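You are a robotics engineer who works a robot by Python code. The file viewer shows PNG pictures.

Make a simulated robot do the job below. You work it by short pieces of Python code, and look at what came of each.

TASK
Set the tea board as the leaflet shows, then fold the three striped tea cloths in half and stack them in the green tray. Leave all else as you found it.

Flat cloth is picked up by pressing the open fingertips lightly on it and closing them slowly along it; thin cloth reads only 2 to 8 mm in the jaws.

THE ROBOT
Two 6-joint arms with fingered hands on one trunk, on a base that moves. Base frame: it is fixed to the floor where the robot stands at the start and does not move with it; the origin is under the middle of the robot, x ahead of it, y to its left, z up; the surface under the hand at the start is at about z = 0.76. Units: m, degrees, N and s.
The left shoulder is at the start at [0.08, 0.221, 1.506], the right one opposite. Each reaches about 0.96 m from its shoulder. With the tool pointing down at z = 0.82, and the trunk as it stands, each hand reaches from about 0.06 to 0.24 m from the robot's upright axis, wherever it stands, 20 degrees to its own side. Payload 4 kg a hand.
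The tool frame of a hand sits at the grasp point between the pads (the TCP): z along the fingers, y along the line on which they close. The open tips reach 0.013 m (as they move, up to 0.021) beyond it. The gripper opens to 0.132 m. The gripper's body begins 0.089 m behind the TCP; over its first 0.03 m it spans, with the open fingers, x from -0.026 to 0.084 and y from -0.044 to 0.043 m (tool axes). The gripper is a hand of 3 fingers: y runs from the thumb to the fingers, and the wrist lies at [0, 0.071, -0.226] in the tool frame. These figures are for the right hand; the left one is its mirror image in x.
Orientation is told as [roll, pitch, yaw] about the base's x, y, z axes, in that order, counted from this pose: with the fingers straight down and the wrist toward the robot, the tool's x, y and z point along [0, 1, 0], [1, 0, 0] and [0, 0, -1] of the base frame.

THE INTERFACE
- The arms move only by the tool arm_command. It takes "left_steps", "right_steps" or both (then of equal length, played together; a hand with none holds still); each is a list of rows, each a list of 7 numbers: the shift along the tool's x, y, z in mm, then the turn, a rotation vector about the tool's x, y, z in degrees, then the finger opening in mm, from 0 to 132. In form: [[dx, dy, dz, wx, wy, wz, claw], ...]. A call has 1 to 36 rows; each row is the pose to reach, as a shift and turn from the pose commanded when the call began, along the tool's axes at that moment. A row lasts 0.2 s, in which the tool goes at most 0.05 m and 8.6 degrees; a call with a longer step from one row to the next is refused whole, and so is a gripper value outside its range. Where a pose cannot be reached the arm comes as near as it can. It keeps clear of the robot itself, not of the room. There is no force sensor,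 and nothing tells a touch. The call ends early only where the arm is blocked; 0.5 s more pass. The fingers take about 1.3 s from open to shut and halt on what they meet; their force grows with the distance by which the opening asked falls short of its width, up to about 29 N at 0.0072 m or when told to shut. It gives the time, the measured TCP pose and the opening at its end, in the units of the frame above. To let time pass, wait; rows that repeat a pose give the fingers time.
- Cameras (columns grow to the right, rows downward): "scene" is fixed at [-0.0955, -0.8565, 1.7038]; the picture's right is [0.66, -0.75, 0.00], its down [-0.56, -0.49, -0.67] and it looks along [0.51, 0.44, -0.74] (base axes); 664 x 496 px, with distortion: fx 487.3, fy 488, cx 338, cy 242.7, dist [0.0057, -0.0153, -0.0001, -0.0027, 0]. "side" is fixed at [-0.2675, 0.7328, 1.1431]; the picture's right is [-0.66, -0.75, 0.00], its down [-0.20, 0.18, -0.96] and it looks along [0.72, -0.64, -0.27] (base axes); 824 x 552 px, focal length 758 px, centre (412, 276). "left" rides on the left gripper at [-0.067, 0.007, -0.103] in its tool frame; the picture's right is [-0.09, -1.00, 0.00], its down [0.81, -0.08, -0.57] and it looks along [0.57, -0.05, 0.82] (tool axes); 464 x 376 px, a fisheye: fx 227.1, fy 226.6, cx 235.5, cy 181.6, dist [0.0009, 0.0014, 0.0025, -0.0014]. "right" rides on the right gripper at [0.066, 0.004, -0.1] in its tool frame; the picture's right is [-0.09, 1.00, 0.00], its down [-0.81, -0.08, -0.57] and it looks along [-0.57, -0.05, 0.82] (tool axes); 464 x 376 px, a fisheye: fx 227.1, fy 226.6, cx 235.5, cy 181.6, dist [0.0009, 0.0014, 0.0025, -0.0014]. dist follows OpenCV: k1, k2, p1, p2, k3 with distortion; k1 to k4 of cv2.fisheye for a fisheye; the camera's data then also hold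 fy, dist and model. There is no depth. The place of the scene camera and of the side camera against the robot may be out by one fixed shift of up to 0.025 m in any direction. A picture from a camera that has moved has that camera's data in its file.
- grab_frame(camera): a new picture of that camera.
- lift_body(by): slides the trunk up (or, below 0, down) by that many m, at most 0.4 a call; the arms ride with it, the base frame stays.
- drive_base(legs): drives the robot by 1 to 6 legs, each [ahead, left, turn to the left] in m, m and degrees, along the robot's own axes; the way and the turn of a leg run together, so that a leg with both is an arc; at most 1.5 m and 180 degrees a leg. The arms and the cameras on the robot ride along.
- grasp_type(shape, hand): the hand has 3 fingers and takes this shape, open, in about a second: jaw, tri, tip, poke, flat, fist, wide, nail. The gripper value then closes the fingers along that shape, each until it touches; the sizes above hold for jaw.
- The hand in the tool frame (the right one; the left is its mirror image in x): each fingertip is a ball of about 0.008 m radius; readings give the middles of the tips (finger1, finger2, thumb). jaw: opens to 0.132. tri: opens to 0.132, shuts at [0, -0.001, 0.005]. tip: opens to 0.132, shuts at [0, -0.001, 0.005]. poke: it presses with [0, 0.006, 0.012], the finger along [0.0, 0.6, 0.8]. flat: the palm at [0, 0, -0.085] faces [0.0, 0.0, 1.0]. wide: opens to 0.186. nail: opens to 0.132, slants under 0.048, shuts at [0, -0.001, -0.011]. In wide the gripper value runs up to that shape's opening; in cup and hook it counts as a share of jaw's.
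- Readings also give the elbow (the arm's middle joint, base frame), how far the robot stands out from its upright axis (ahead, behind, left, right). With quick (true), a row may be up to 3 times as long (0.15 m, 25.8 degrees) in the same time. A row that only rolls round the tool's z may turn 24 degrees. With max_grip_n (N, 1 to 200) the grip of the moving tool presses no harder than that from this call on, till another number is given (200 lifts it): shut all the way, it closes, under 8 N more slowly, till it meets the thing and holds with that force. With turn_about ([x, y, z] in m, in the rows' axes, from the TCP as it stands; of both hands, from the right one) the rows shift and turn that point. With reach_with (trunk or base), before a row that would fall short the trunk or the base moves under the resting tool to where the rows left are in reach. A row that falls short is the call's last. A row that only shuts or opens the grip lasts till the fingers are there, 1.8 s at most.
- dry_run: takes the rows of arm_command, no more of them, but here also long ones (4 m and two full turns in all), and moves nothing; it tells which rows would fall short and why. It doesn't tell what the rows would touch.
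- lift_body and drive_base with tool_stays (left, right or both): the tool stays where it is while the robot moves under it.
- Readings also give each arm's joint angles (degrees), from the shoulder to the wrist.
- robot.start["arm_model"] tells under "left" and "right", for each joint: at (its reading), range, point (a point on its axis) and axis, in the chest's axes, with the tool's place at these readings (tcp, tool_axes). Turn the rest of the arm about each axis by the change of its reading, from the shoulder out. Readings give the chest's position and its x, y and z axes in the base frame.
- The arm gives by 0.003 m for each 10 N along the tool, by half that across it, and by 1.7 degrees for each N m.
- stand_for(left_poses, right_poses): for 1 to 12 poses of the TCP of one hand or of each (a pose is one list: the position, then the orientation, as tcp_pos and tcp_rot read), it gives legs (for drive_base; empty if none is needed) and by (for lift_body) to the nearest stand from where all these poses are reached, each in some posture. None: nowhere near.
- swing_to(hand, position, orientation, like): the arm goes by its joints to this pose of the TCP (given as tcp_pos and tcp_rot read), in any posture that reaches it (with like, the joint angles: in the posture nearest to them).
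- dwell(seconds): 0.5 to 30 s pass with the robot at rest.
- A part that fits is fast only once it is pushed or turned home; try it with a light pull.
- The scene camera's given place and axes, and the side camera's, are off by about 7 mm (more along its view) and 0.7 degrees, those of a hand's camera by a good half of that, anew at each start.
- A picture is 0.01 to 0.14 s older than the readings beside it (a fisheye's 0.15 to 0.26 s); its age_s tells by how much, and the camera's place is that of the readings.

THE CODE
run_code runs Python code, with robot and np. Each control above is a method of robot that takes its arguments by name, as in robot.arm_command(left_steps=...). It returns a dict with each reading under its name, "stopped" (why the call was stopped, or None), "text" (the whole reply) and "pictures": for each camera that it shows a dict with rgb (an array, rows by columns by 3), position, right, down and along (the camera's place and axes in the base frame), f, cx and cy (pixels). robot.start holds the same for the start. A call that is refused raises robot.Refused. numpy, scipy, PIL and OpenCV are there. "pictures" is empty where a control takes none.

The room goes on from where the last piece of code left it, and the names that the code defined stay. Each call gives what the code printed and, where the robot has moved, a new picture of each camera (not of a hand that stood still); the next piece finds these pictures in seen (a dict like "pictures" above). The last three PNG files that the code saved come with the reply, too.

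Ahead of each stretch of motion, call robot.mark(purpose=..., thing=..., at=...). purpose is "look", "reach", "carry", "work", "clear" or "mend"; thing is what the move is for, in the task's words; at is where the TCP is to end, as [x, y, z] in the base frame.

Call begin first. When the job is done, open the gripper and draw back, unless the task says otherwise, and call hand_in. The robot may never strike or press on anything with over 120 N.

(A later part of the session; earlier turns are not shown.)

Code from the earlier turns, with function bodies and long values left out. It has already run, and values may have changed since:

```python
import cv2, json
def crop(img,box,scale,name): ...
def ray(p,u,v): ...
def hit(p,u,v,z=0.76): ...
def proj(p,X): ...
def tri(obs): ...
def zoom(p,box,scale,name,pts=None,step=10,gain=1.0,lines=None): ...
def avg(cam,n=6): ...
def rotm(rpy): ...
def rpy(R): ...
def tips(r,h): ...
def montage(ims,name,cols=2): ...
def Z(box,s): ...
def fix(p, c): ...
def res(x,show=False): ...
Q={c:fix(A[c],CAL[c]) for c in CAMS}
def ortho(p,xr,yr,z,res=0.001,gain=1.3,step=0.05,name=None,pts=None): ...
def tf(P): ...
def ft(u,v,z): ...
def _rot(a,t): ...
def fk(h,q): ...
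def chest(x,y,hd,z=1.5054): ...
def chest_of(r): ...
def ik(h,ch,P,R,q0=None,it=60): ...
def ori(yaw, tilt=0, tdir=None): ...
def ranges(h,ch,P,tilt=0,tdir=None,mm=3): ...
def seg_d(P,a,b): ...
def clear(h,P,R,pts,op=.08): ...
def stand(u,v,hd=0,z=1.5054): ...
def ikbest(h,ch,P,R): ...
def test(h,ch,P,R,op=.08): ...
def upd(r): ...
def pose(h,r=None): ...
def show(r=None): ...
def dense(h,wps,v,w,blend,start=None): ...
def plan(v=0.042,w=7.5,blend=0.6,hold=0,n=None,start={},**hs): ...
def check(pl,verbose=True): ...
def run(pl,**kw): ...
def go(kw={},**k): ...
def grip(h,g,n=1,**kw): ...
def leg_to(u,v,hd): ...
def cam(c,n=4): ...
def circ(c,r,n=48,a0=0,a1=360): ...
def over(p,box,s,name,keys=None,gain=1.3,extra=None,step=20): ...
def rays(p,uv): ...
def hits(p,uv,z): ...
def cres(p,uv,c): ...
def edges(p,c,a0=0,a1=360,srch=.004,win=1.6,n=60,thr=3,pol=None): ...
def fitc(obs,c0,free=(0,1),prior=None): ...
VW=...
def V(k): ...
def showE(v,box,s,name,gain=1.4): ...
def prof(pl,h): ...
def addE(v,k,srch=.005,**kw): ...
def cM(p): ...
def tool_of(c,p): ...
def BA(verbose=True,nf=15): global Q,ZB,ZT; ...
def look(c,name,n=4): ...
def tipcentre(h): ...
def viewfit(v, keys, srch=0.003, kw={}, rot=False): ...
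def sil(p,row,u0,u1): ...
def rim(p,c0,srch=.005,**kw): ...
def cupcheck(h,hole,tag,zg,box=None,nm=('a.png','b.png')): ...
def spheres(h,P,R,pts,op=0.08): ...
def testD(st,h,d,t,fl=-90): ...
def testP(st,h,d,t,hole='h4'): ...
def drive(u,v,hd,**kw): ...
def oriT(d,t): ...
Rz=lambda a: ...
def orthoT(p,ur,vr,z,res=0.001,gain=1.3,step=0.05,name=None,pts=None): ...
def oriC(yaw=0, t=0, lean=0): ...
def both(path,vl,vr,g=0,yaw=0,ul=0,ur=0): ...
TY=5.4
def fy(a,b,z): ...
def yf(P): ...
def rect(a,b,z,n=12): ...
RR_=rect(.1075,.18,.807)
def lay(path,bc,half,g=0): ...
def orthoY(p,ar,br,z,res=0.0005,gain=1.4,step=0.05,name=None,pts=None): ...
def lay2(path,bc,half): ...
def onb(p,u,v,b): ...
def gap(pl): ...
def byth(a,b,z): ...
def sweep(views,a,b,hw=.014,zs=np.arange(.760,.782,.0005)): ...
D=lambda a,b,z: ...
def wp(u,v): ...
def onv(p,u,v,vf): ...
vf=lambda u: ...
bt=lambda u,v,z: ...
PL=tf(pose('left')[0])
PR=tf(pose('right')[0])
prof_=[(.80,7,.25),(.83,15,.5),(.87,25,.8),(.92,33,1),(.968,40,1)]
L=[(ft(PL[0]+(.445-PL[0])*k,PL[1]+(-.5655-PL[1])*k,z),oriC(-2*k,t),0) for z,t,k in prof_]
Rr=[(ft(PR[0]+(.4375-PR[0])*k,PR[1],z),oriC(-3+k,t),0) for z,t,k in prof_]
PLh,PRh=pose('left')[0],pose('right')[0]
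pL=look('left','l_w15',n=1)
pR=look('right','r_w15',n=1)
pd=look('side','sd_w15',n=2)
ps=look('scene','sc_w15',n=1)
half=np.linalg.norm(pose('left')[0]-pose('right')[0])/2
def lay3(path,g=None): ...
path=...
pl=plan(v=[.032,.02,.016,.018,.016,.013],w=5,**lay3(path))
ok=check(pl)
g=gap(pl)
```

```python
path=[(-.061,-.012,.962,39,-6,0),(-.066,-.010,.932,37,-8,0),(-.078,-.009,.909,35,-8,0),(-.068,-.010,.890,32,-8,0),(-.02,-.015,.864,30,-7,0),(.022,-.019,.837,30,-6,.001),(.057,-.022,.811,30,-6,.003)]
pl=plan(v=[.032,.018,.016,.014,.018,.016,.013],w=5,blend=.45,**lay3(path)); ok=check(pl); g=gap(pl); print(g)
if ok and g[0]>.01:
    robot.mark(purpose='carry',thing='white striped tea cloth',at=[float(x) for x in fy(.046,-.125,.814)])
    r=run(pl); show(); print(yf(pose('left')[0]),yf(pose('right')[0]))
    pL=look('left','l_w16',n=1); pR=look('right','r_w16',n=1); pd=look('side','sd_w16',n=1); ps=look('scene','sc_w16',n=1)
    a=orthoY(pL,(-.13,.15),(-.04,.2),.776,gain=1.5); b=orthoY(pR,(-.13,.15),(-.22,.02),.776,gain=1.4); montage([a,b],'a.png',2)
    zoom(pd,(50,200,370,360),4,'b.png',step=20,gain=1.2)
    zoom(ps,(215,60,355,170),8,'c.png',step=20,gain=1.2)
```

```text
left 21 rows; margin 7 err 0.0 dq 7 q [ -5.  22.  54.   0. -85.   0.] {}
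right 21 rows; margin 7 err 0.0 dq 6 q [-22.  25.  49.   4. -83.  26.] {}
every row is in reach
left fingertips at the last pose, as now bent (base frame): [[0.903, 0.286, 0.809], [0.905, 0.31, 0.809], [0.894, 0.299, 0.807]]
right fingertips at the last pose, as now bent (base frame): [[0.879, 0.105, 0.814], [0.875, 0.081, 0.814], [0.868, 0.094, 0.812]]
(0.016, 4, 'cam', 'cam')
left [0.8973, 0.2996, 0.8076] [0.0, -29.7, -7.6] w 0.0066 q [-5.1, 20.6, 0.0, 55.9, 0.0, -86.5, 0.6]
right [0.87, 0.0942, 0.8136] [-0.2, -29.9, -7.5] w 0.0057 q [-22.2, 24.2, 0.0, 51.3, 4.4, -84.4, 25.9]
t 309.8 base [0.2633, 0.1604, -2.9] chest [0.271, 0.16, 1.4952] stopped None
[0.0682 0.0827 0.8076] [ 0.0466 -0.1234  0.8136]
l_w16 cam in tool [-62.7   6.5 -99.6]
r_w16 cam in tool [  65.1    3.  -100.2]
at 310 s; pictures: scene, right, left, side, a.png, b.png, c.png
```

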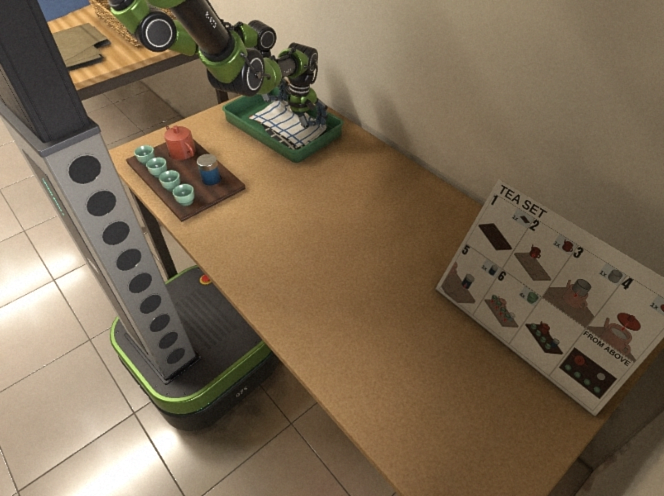

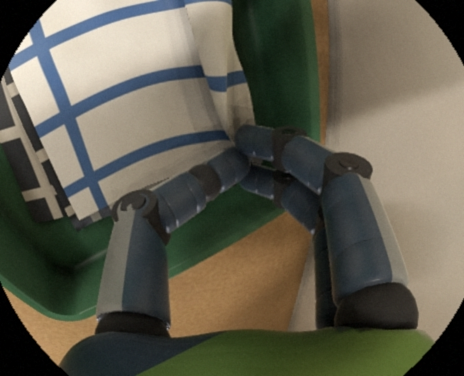

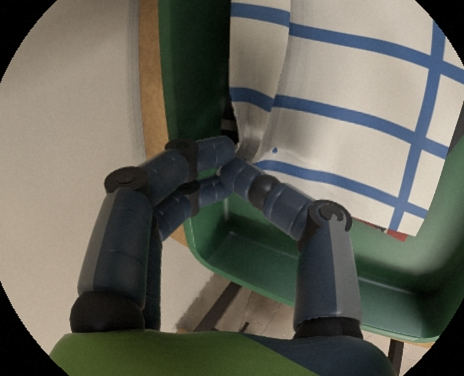

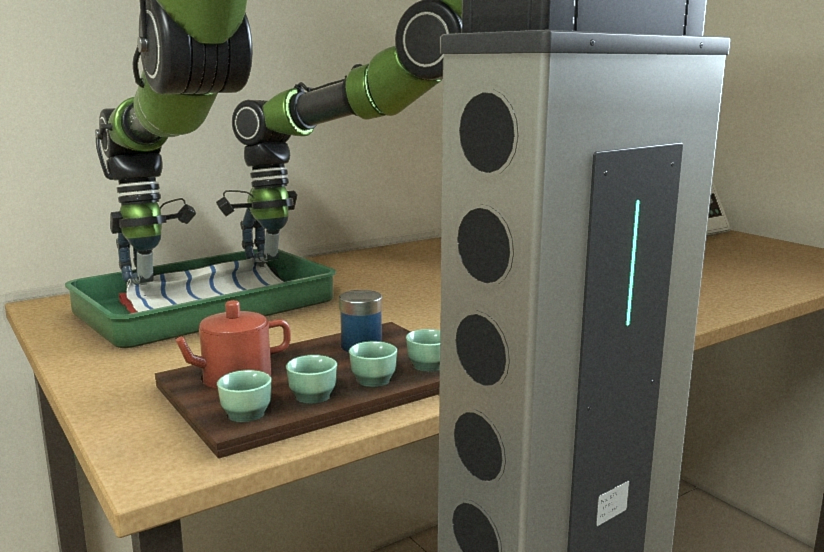

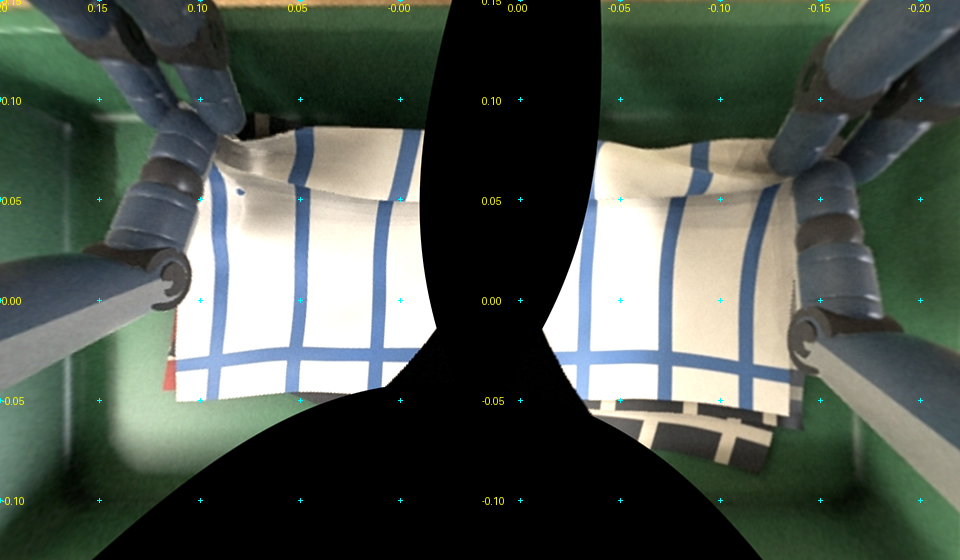

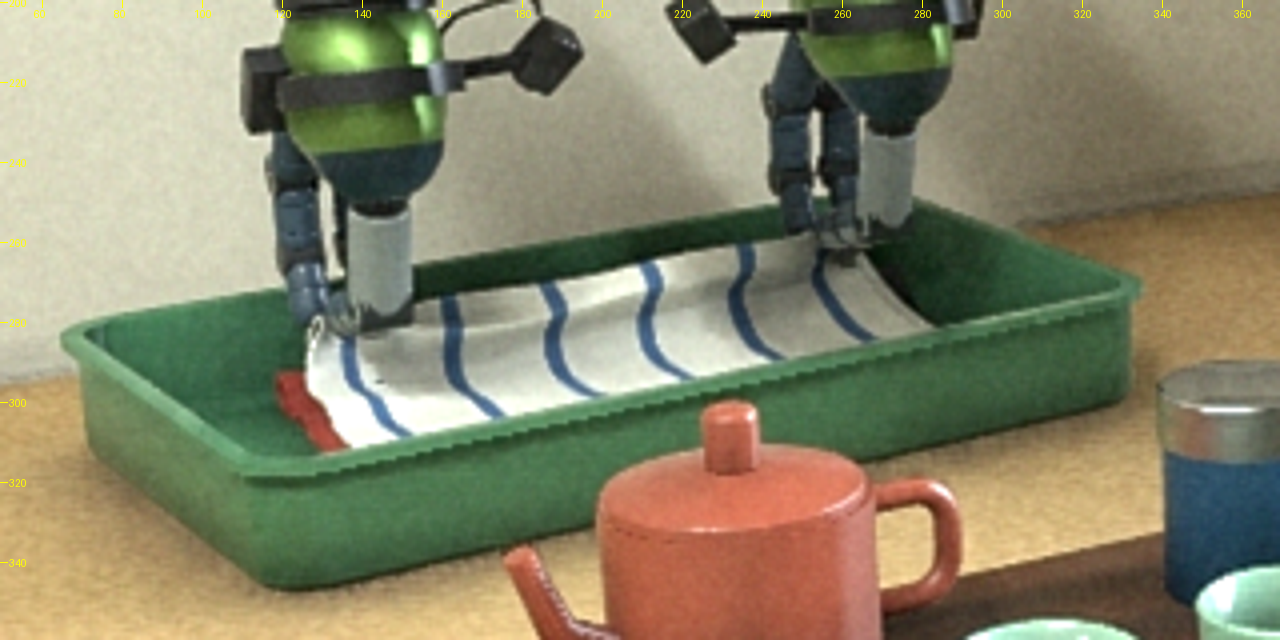

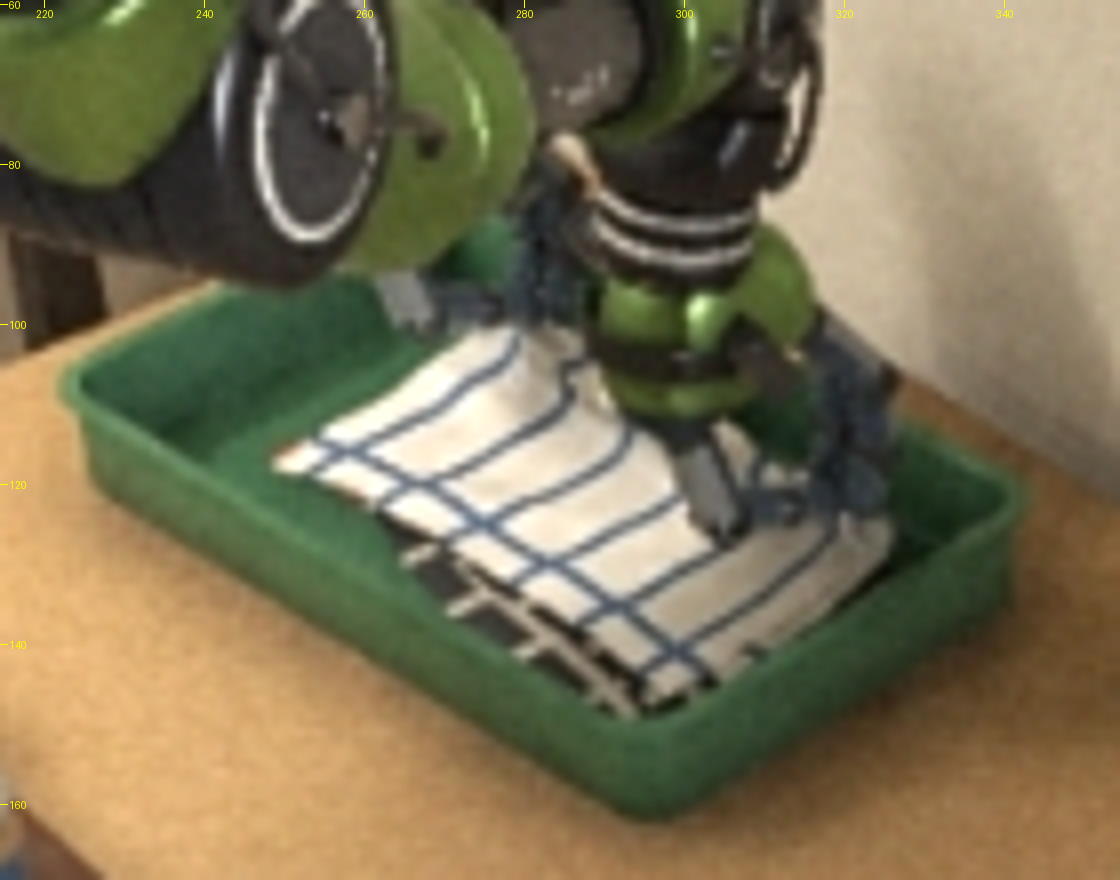

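```python
pL=look('left','l_w16',n=3); pR=look('right','r_w16',n=3); pd=look('side','sd_w16',n=10); ps=look('scene','sc_w16',n=10)
a=zoom(pL,(220,100,450,260),3.4,'a.png',step=20,gain=1.5); b=zoom(pR,(30,100,260,260),3.4,'b.png',step=20,gain=1.5); montage([a,b],'a.png',2)
zoom(ps,(285,112,335,155),20,'b.png',step=5,gain=1.3)
zoom(pd,(108,268,178,318),16,'c.png',step=10,gain=1.1)
```

```text
l_w16 cam in tool [-62.7   6.5 -99.6]
r_w16 cam in tool [  65.1    3.  -100.2]
at 310 s; pictures: a.png, b.png, c.png
```

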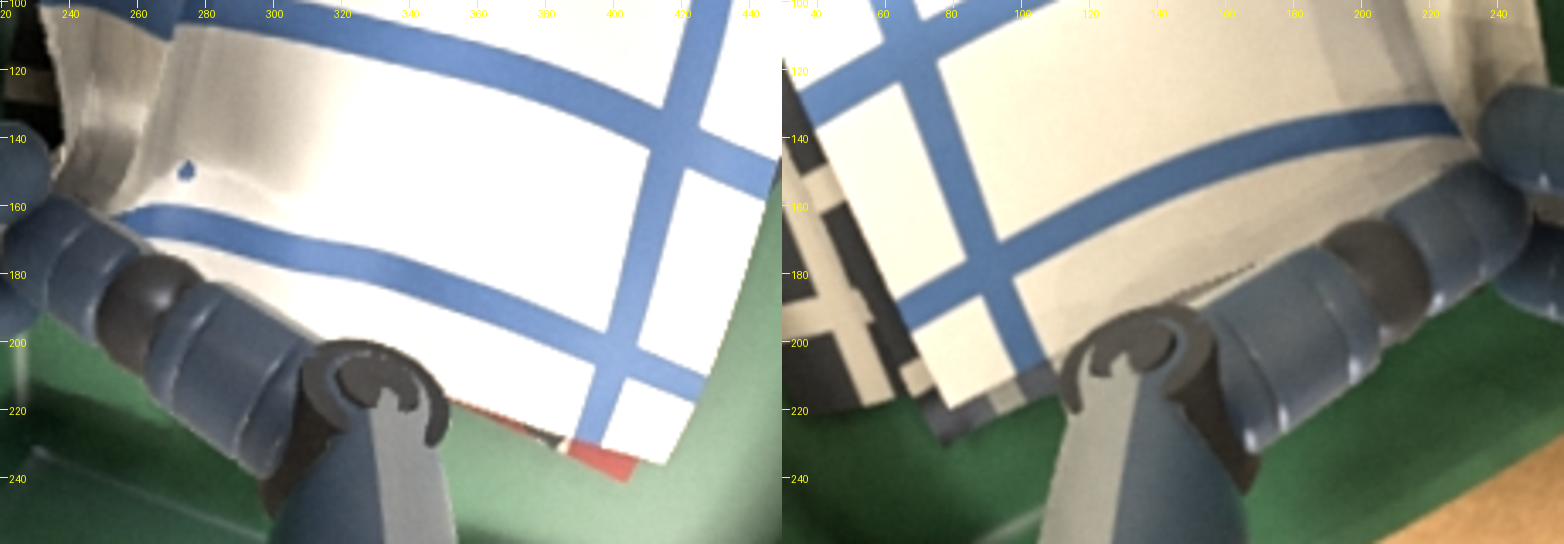

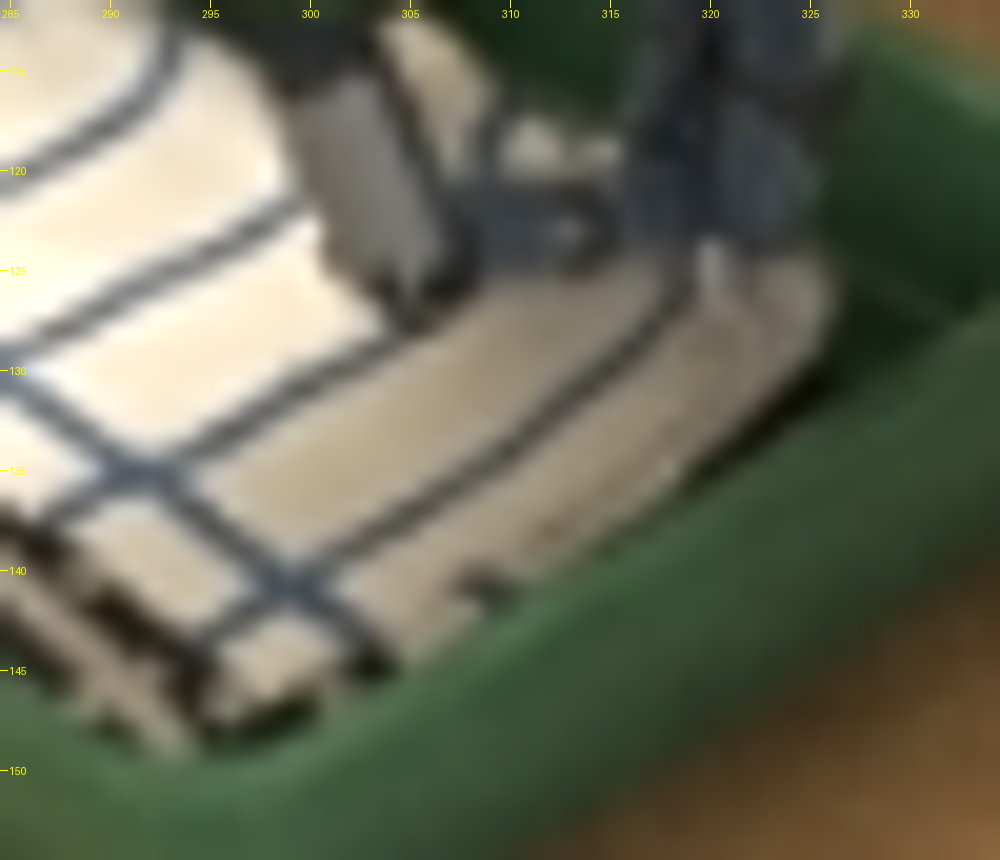

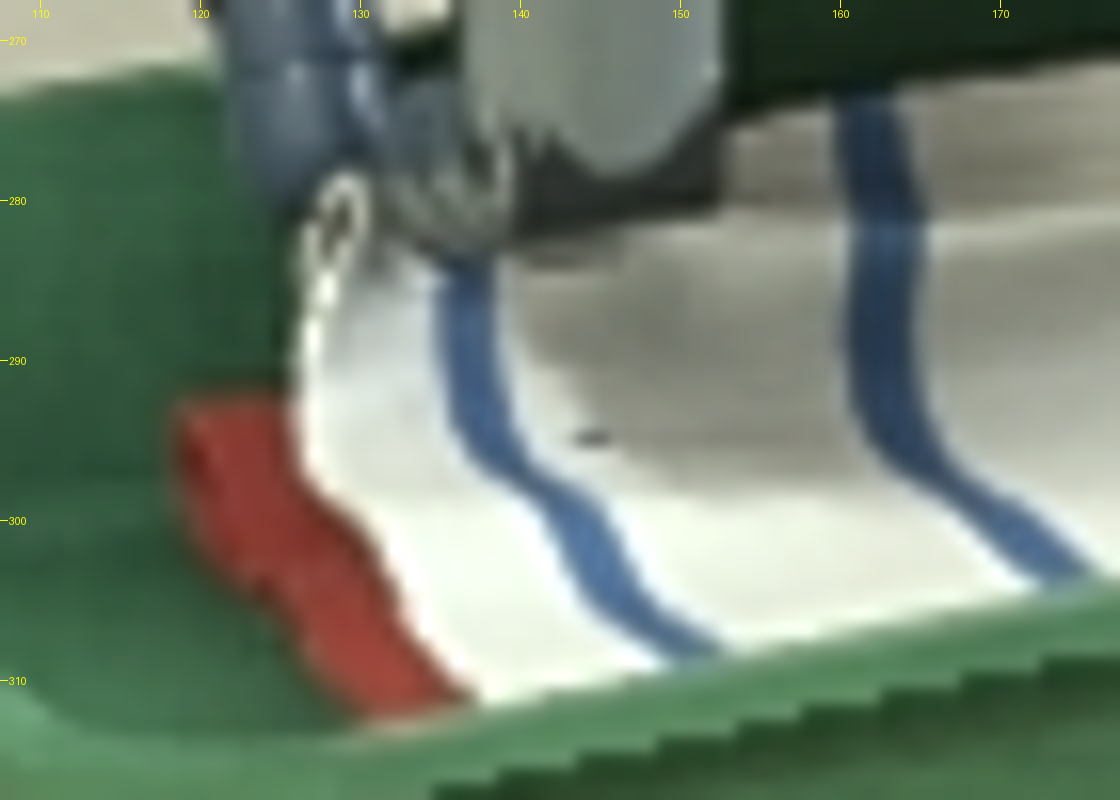

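```python
def mask(p,kind):
    im=p['rgb'].astype(np.float32)
    if kind=='blue': m=(im[...,2]-im[...,0])/(im.sum(2)/3+20)
    else: m=im.min(2)/255
    return m
def samp(m,p,Pw):
    uv=proj(p,Pw.reshape(-1,3)).astype(np.float32).reshape(*Pw.shape[:-1],2); return cv2.remap(m,uv[...,0],uv[...,1],cv2.INTER_LINEAR)
def stripe(views,kind,b0,As):
    ms=[mask(p,kind) for p in views]; out=[]
    bs=np.arange(b0-.016,b0+.016,.0004); zs=np.arange(.762,.806,.0004); B,Zz=np.meshgrid(bs,zs); O=fy(0,0,0); ea,eb=fy(1,0,0)-O,fy(0,1,0)-O
    for a in As:
        Pw=O+a*ea+B[...,None]*eb+Zz[...,None]*np.array([0,0,1.]); S=1
        for m,p in zip(ms,views):
            s=samp(m,p,Pw); lo=np.percentile(s,30); S=S*np.clip((s-lo)/(s.max()-lo+1e-6),0,1)
        w=np.where(S>.45*S.max(),S,0); out.append((a,(w*B).sum()/w.sum(),(w*Zz).sum()/w.sum()))
    return np.array(out)
As=np.arange(-.02,.056,.005)
import itertools
for b0 in(.089,.049,.011):
    w=stripe([V('l_w16'),V('sd_w16'),V('sc_w16')],'blue',b0,As); print('white',b0,(w[:,2]*1000-760).round(0),w[:,1].round(3)[::3])
for b0 in(.075,.035,-.005):
    k=stripe([V('l_b15'),V('sd_b15'),V('sc_w0') if 'sc_w0' in VW else V('sc_b15')],'white',b0,As); print('black',b0,(k[:,2]*1000-760).round(0),k[:,1].round(3)[::3])
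print(As.round(3))
g=pL['rgb'].astype(np.float32).mean(2); im=np.clip((g-130)*2.4,0,255).astype(np.uint8)
zoom(np.dstack([im]*3),(220,0,464,250),4,'a.png',step=20)
```

```text
white 0.089 [13. 14. 18. 16. 15. 15. 24. 15. 16. 17. 18. 19. 20. 21. 22. 23.] [0.095 0.091 0.094 0.089 0.087 0.087]
white 0.049 [13.  9.  9. 11. 13. 14. 13. 13. 13. 14. 14. 14. 15. 16. 17. 18.] [0.052 0.052 0.05  0.049 0.049 0.048]
white 0.011 [13. 12. 12. 12. 12. 14. 13. 16. 30. 34. 26. 13. 14. 15. 17. 20.] [0.011 0.011 0.01  0.012 0.007 0.003]
black 0.075 [19. 16. 14. 13. 12. 10. 10.  9.  9.  8.  8. 10. 10. 11. 11. 12.] [0.072 0.075 0.076 0.077 0.073 0.072]
black 0.035 [14. 14. 14. 13. 12. 11. 10.  9.  8.  8.  8.  9. 10. 10. 12. 16.] [0.035 0.033 0.035 0.035 0.033 0.032]
black -0.005 [45. 43. 14. 13. 11. 11. 10.  9.  8.  8.  7.  9. 10. 12. 12. 21.] [-0.016 -0.007 -0.006 -0.006 -0.009 -0.009]
[-0.02  -0.015 -0.01  -0.005  0.     0.005  0.01   0.015  0.02   0.025
  0.03   0.035  0.04   0.045  0.05   0.055]
at 310 s; pictures: a.png
```

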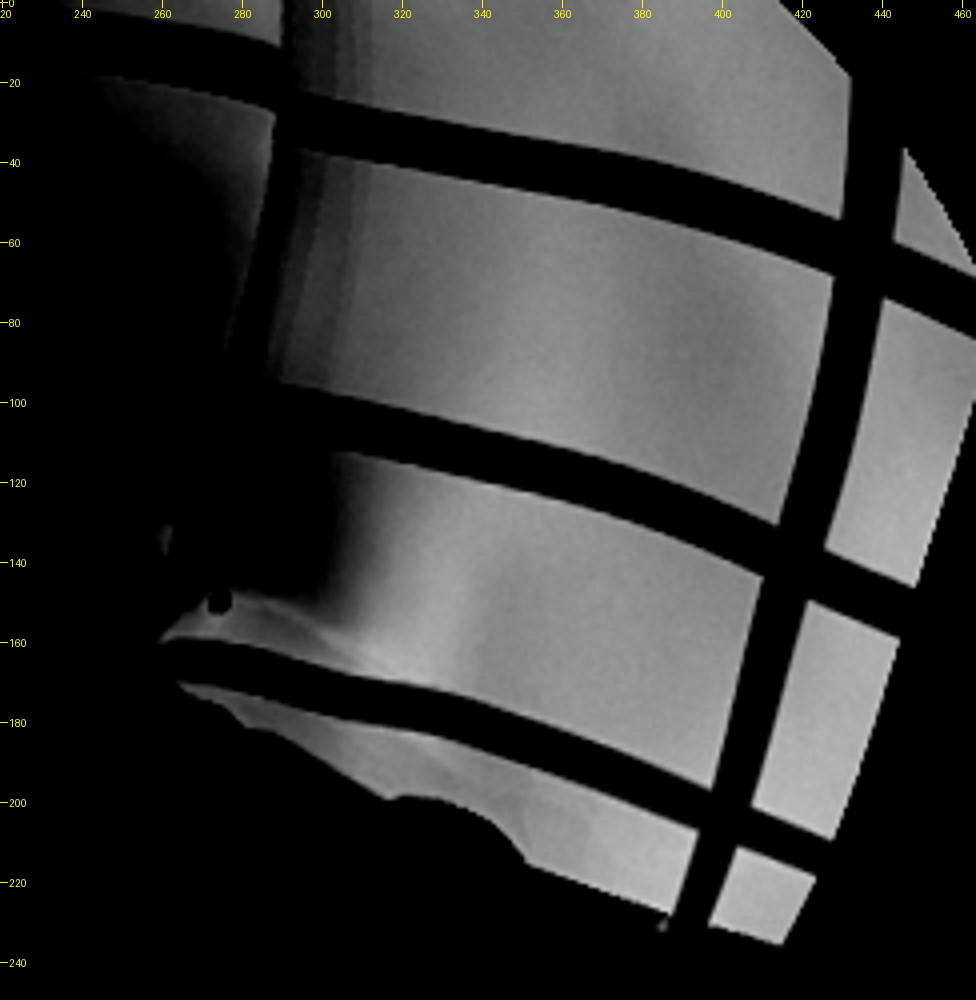

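```python
robot.mark(purpose='clear',thing='white striped tea cloth',at=[float(x) for x in fy(-.07,-.13,.95)])
r=grip(['left','right'],24,n=2)
path=[(.055,-.022,.842,30,-6,.003,26),(.025,-.02,.89,31,-5,0,40),(-.05,-.015,.945,37,-2,0,56)]
o=lay3(path)
o['left'][-1]=(o['left'][-1][0]+D(0,.012,0),*o['left'][-1][1:]); o['right'][-1]=(o['right'][-1][0]+D(0,-.012,0),*o['right'][-1][1:])
pl=plan(v=[.014,.028,.035],w=5,**o); ok=check(pl); g=gap(pl); print(g)
if ok and g[0]>.01:
    r=run(pl); show()
    pL=look('left','l_w17',n=2); pR=look('right','r_w17',n=2); pd=look('side','sd_w17',n=6); ps=look('scene','sc_w17',n=4)
    a=orthoY(pL,(-.13,.15),(-.1,.2),.778,gain=1.3); b=orthoY(pR,(-.13,.15),(-.2,.1),.778,gain=1.25); montage([a,b],'a.png',2)
    zoom(pd,(90,235,320,335),6,'b.png',step=20,gain=1.1)
    zoom(ps,(215,60,355,170),8,'c.png',step=20,gain=1.15)
```

```text
left 10 rows; margin 8 err 0.0 dq 9 q [  -5.   -4.  109.    0. -107.    5.] {}
right 10 rows; margin 8 err 0.0 dq 9 q [ -27.    2.  102.    1. -107.   28.] {}
every row is in reach
left fingertips at the last pose, as now bent (base frame): [[0.8, 0.307, 0.952], [0.802, 0.331, 0.952], [0.768, 0.321, 0.928]]
right fingertips at the last pose, as now bent (base frame): [[0.789, 0.101, 0.953], [0.787, 0.077, 0.953], [0.755, 0.091, 0.929]]
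(0.017, 4, 'cam', 'cam')
left [0.7832, 0.3205, 0.9442] [-0.2, -37.3, -3.5] w 0.0552 q [-5.2, -5.0, 0.0, 109.5, 0.3, -107.1, 4.8]
right [0.7691, 0.0899, 0.9449] [0.2, -37.0, -3.9] w 0.054 q [-27.4, 1.3, 0.0, 102.8, 1.6, -106.7, 28.5]
t 313.7 base [0.2633, 0.1604, -2.9] chest [0.2692, 0.1599, 1.4952] stopped None
l_w17 cam in tool [-62.3   7.2 -99.3]
r_w17 cam in tool [  65.3    2.  -100.4]
at 314 s; pictures: scene, right, left, side, a.png, b.png, c.png
```

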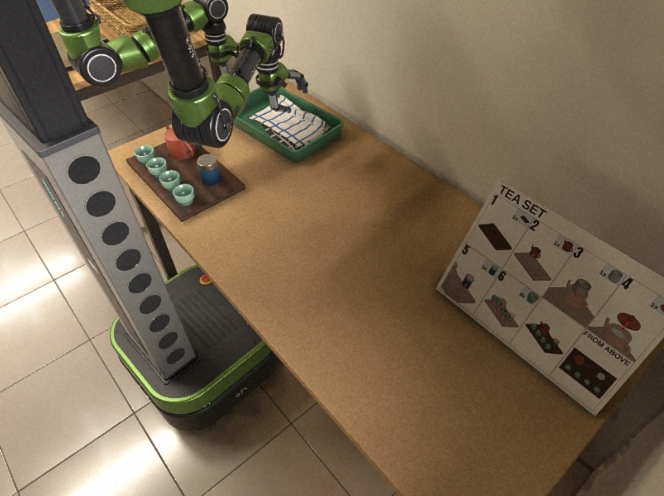

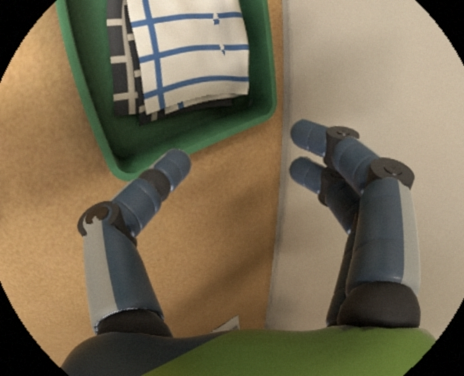

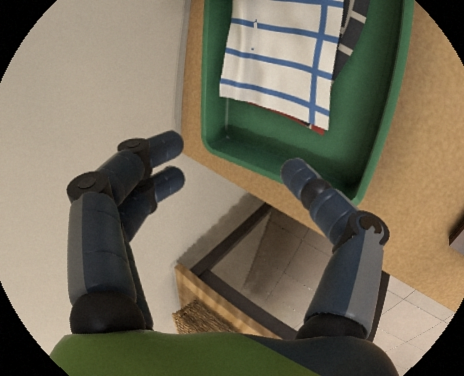

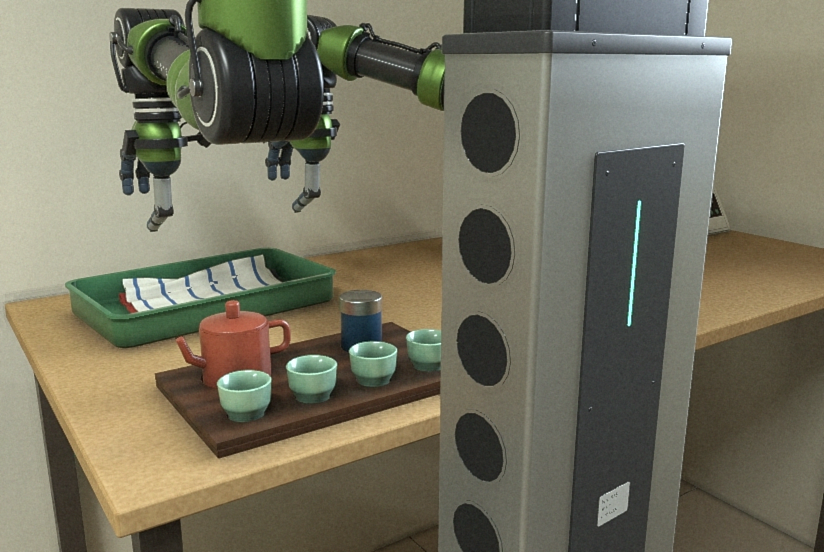

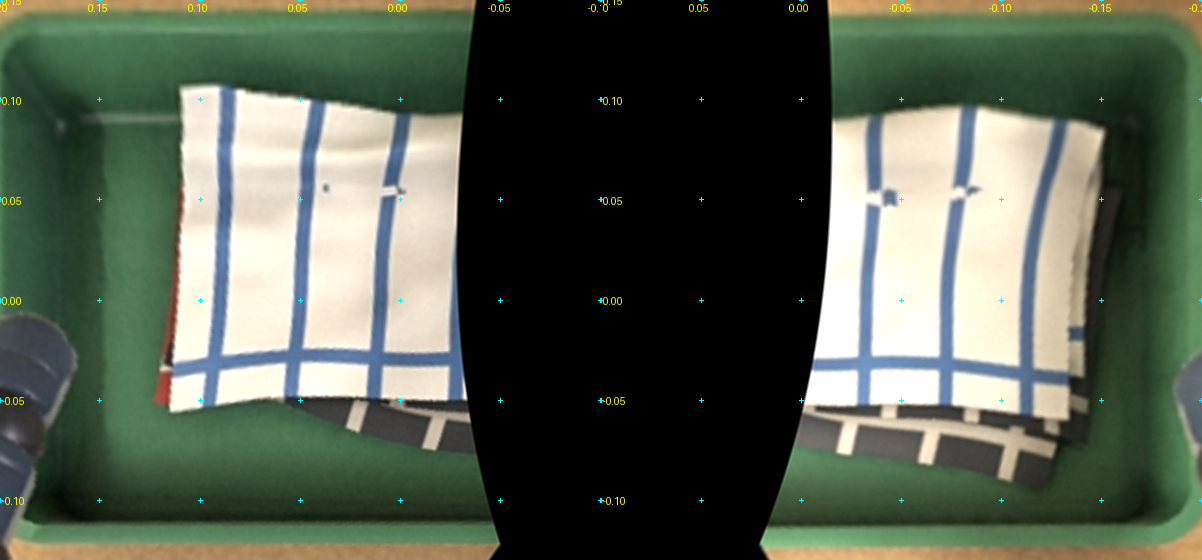

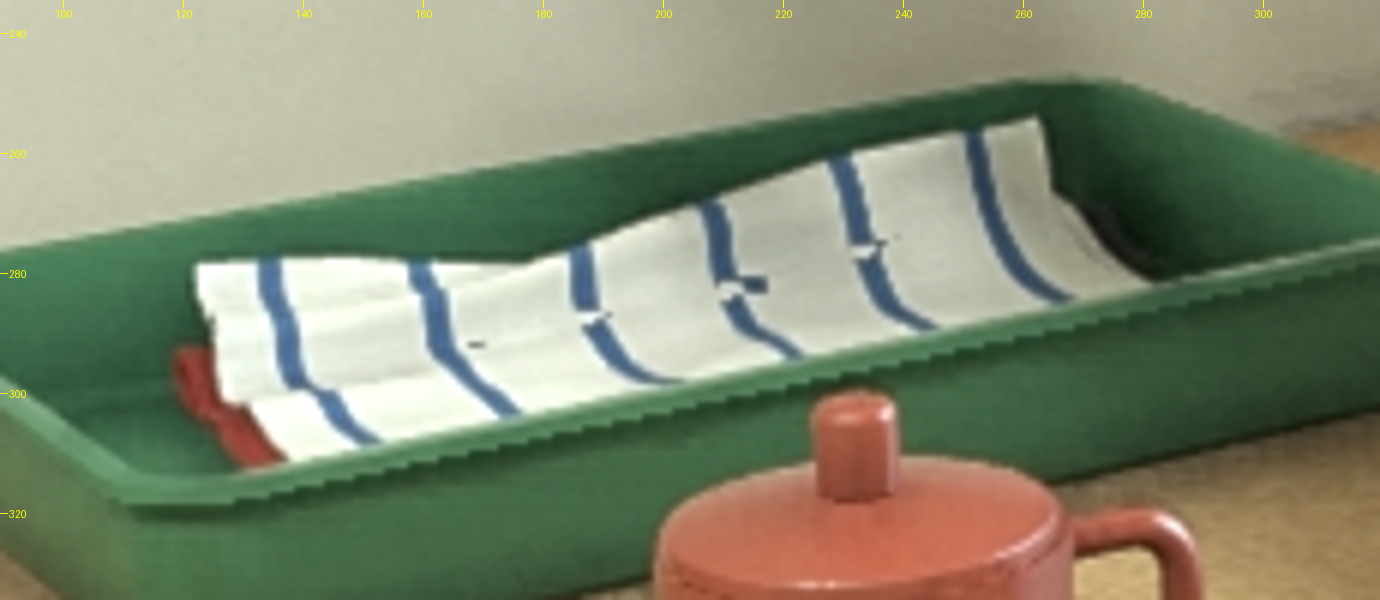

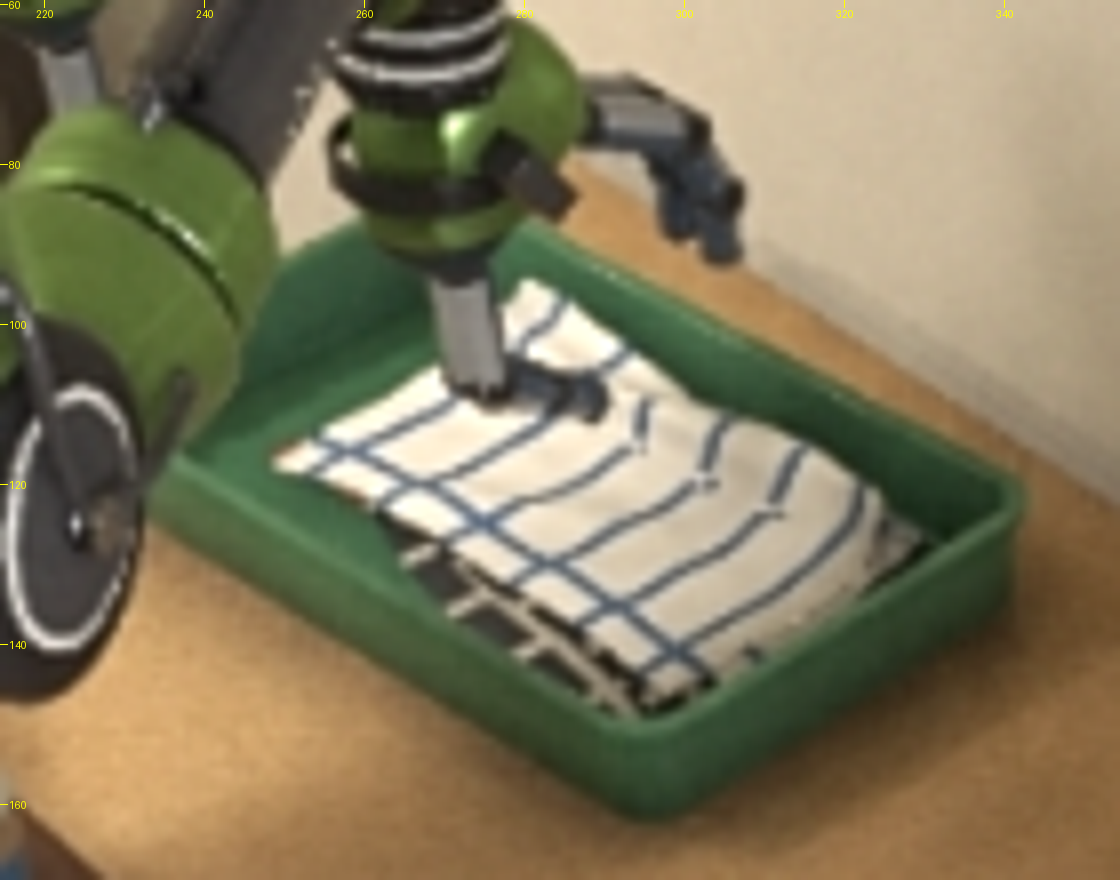

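```python
for (u,v),b in zip([(134,277.5),(159,277.5),(186,275),(207,268),(229,260.5),(251.5,256)],[.087,.04,.003,-.037,-.08,-.123]): print(onb(V('sd_w17'),u,v,b))
robot.mark(purpose='clear',thing='green tray',at=[float(x) for x in ft(.57,-.2,.945)])
r=drive(.07,-.18,0); show()
pd=look('side','sd_f',n=10); ps=look('scene','sc_f',n=8); pL=look('left','l_f',n=3)
zoom(pd,(50,230,500,470),3,'a.png',step=0,gain=1.1)
zoom(ps,(110,60,360,230),5,'b.png',step=0,gain=1.15,pts=proj(ps,RR_))
print(list(Q.keys()) if isinstance(Q,dict) else type(Q), [k for k in VW if not any(x in k for x in('_w','_b','_r'))][-12:])
```

```text
[0.0667 0.087  0.8087]
[0.0845 0.04   0.7963]
[0.0619 0.003  0.7988]
[ 0.0668 -0.0371  0.8029]
[ 0.0705 -0.0799  0.8082]
[ 0.0698 -0.123   0.8094]
leg [-0.185 -0.365  0.   ] -4.1 -> [ 0.0742 -0.1782  0.    ] -0.2999999999999998 None
left [0.5764, -0.0653, 0.9448] [-0.1, -37.4, -7.9] w 0.0555 q [-5.3, -5.1, 0.0, 109.7, 0.3, -107.1, 4.8]
right [0.5461, -0.2941, 0.9452] [0.3, -37.1, -8.2] w 0.054 q [-27.4, 1.3, 0.0, 102.9, 1.6, -106.6, 28.5]
t 316.8 base [0.0519, -0.1859, -7.3] chest [0.0527, -0.1874, 1.4952] stopped None
l_f cam in tool [-62.1   7.1 -99.3]
['scene', 'side', 'left', 'right'] ['r31', 'r32', 'sd32', 'r33', 'sd33', 'r34', 'sd34', 'sc34', 'sd35', 'sd_f', 'sc_f', 'l_f']
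at 317 s; pictures: scene, right, left, side, a.png, b.png
```

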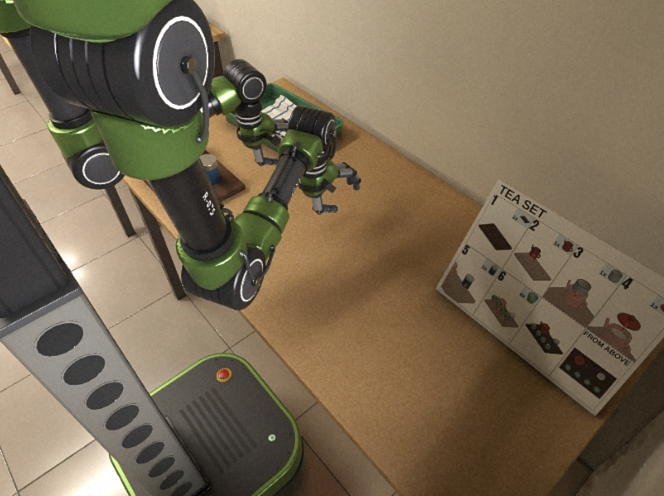

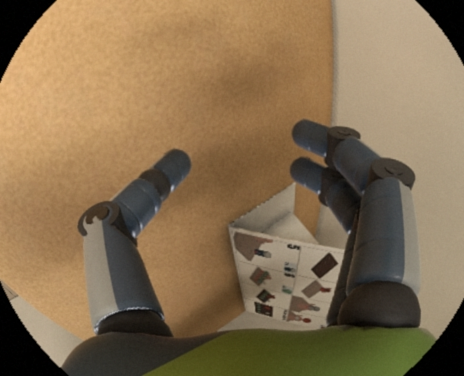

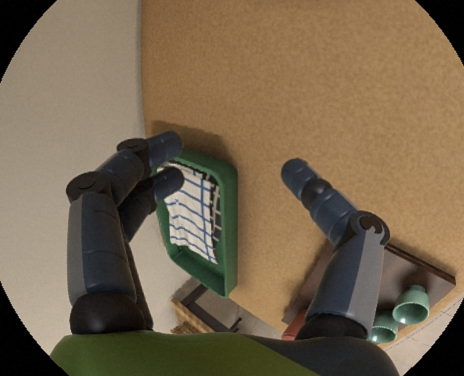

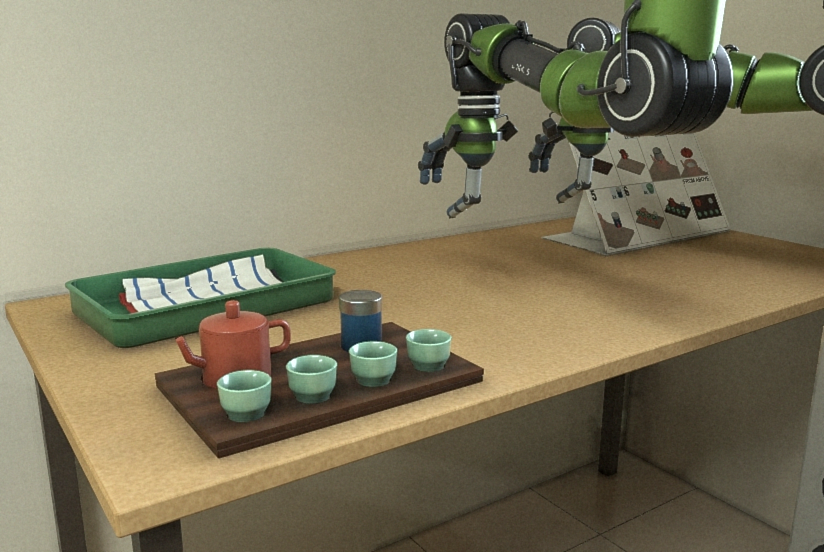

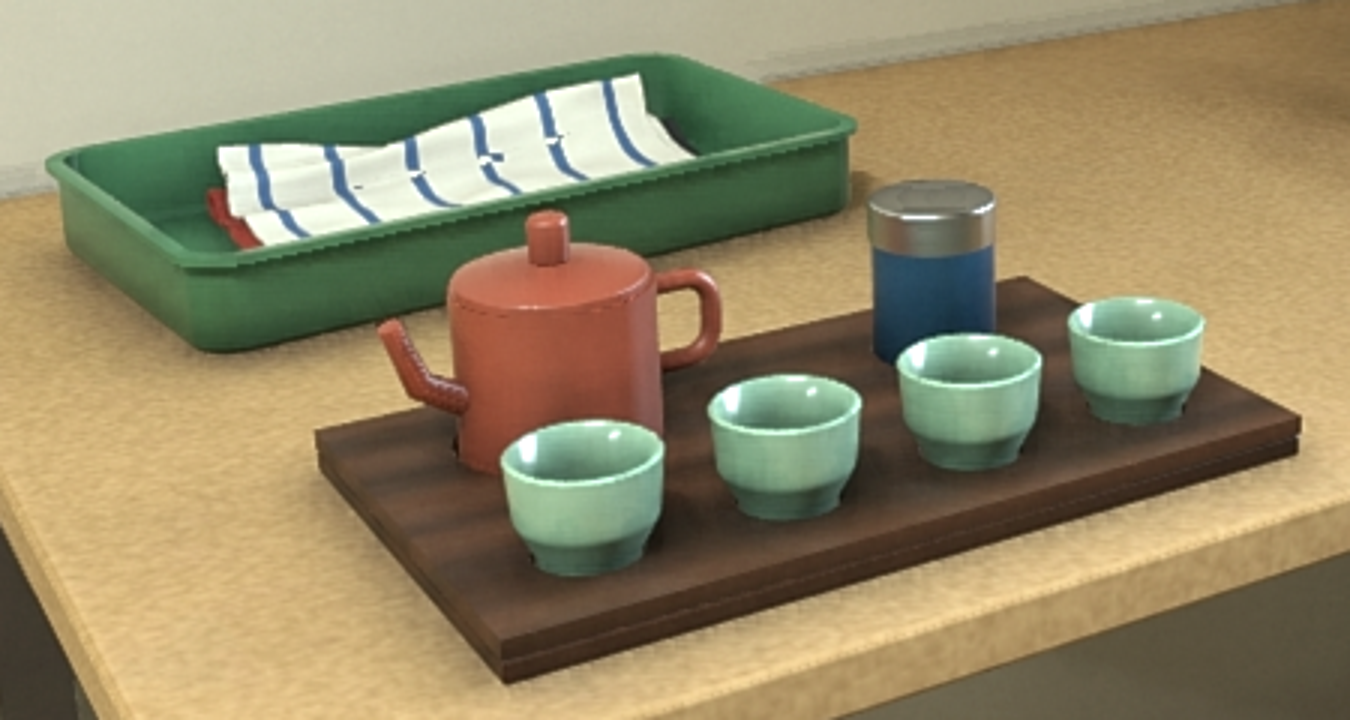

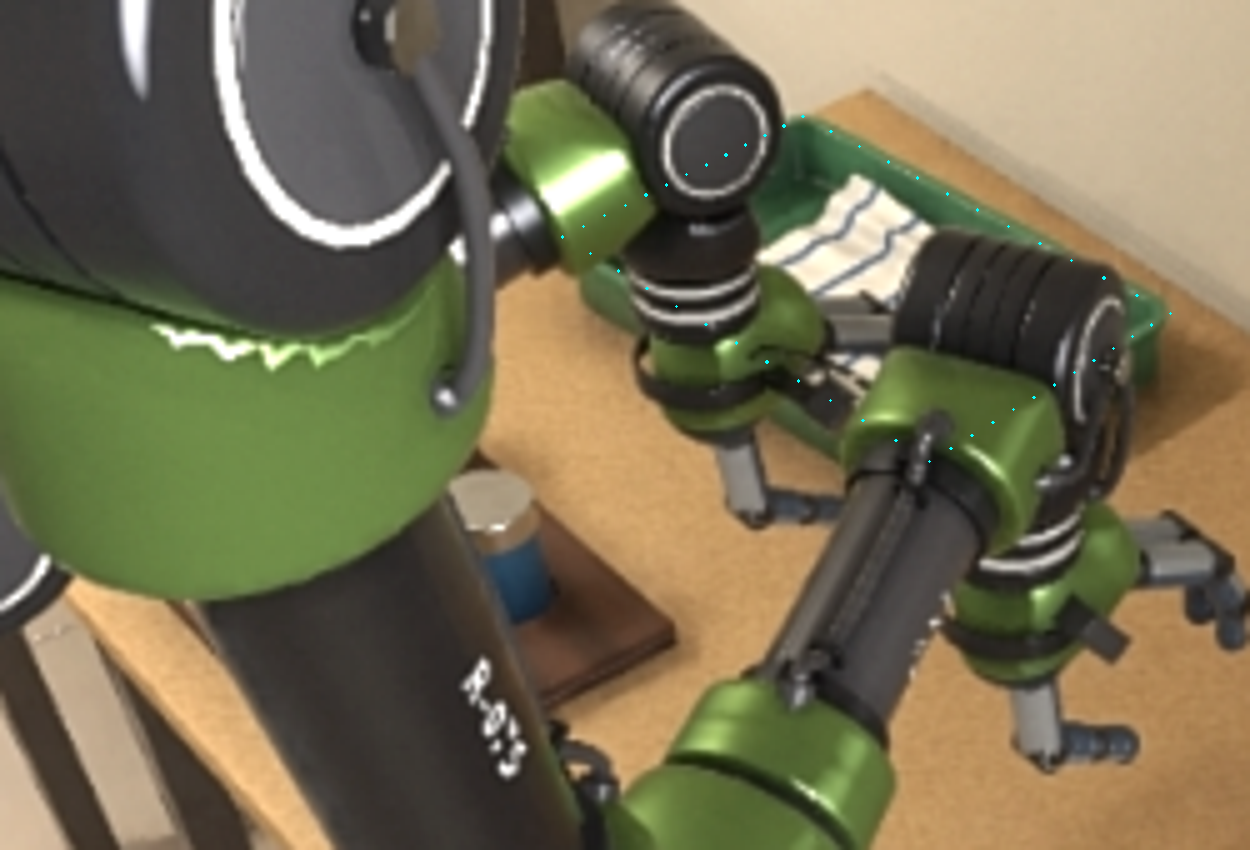

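Request:
hand_in()

```text
Handed in.
```

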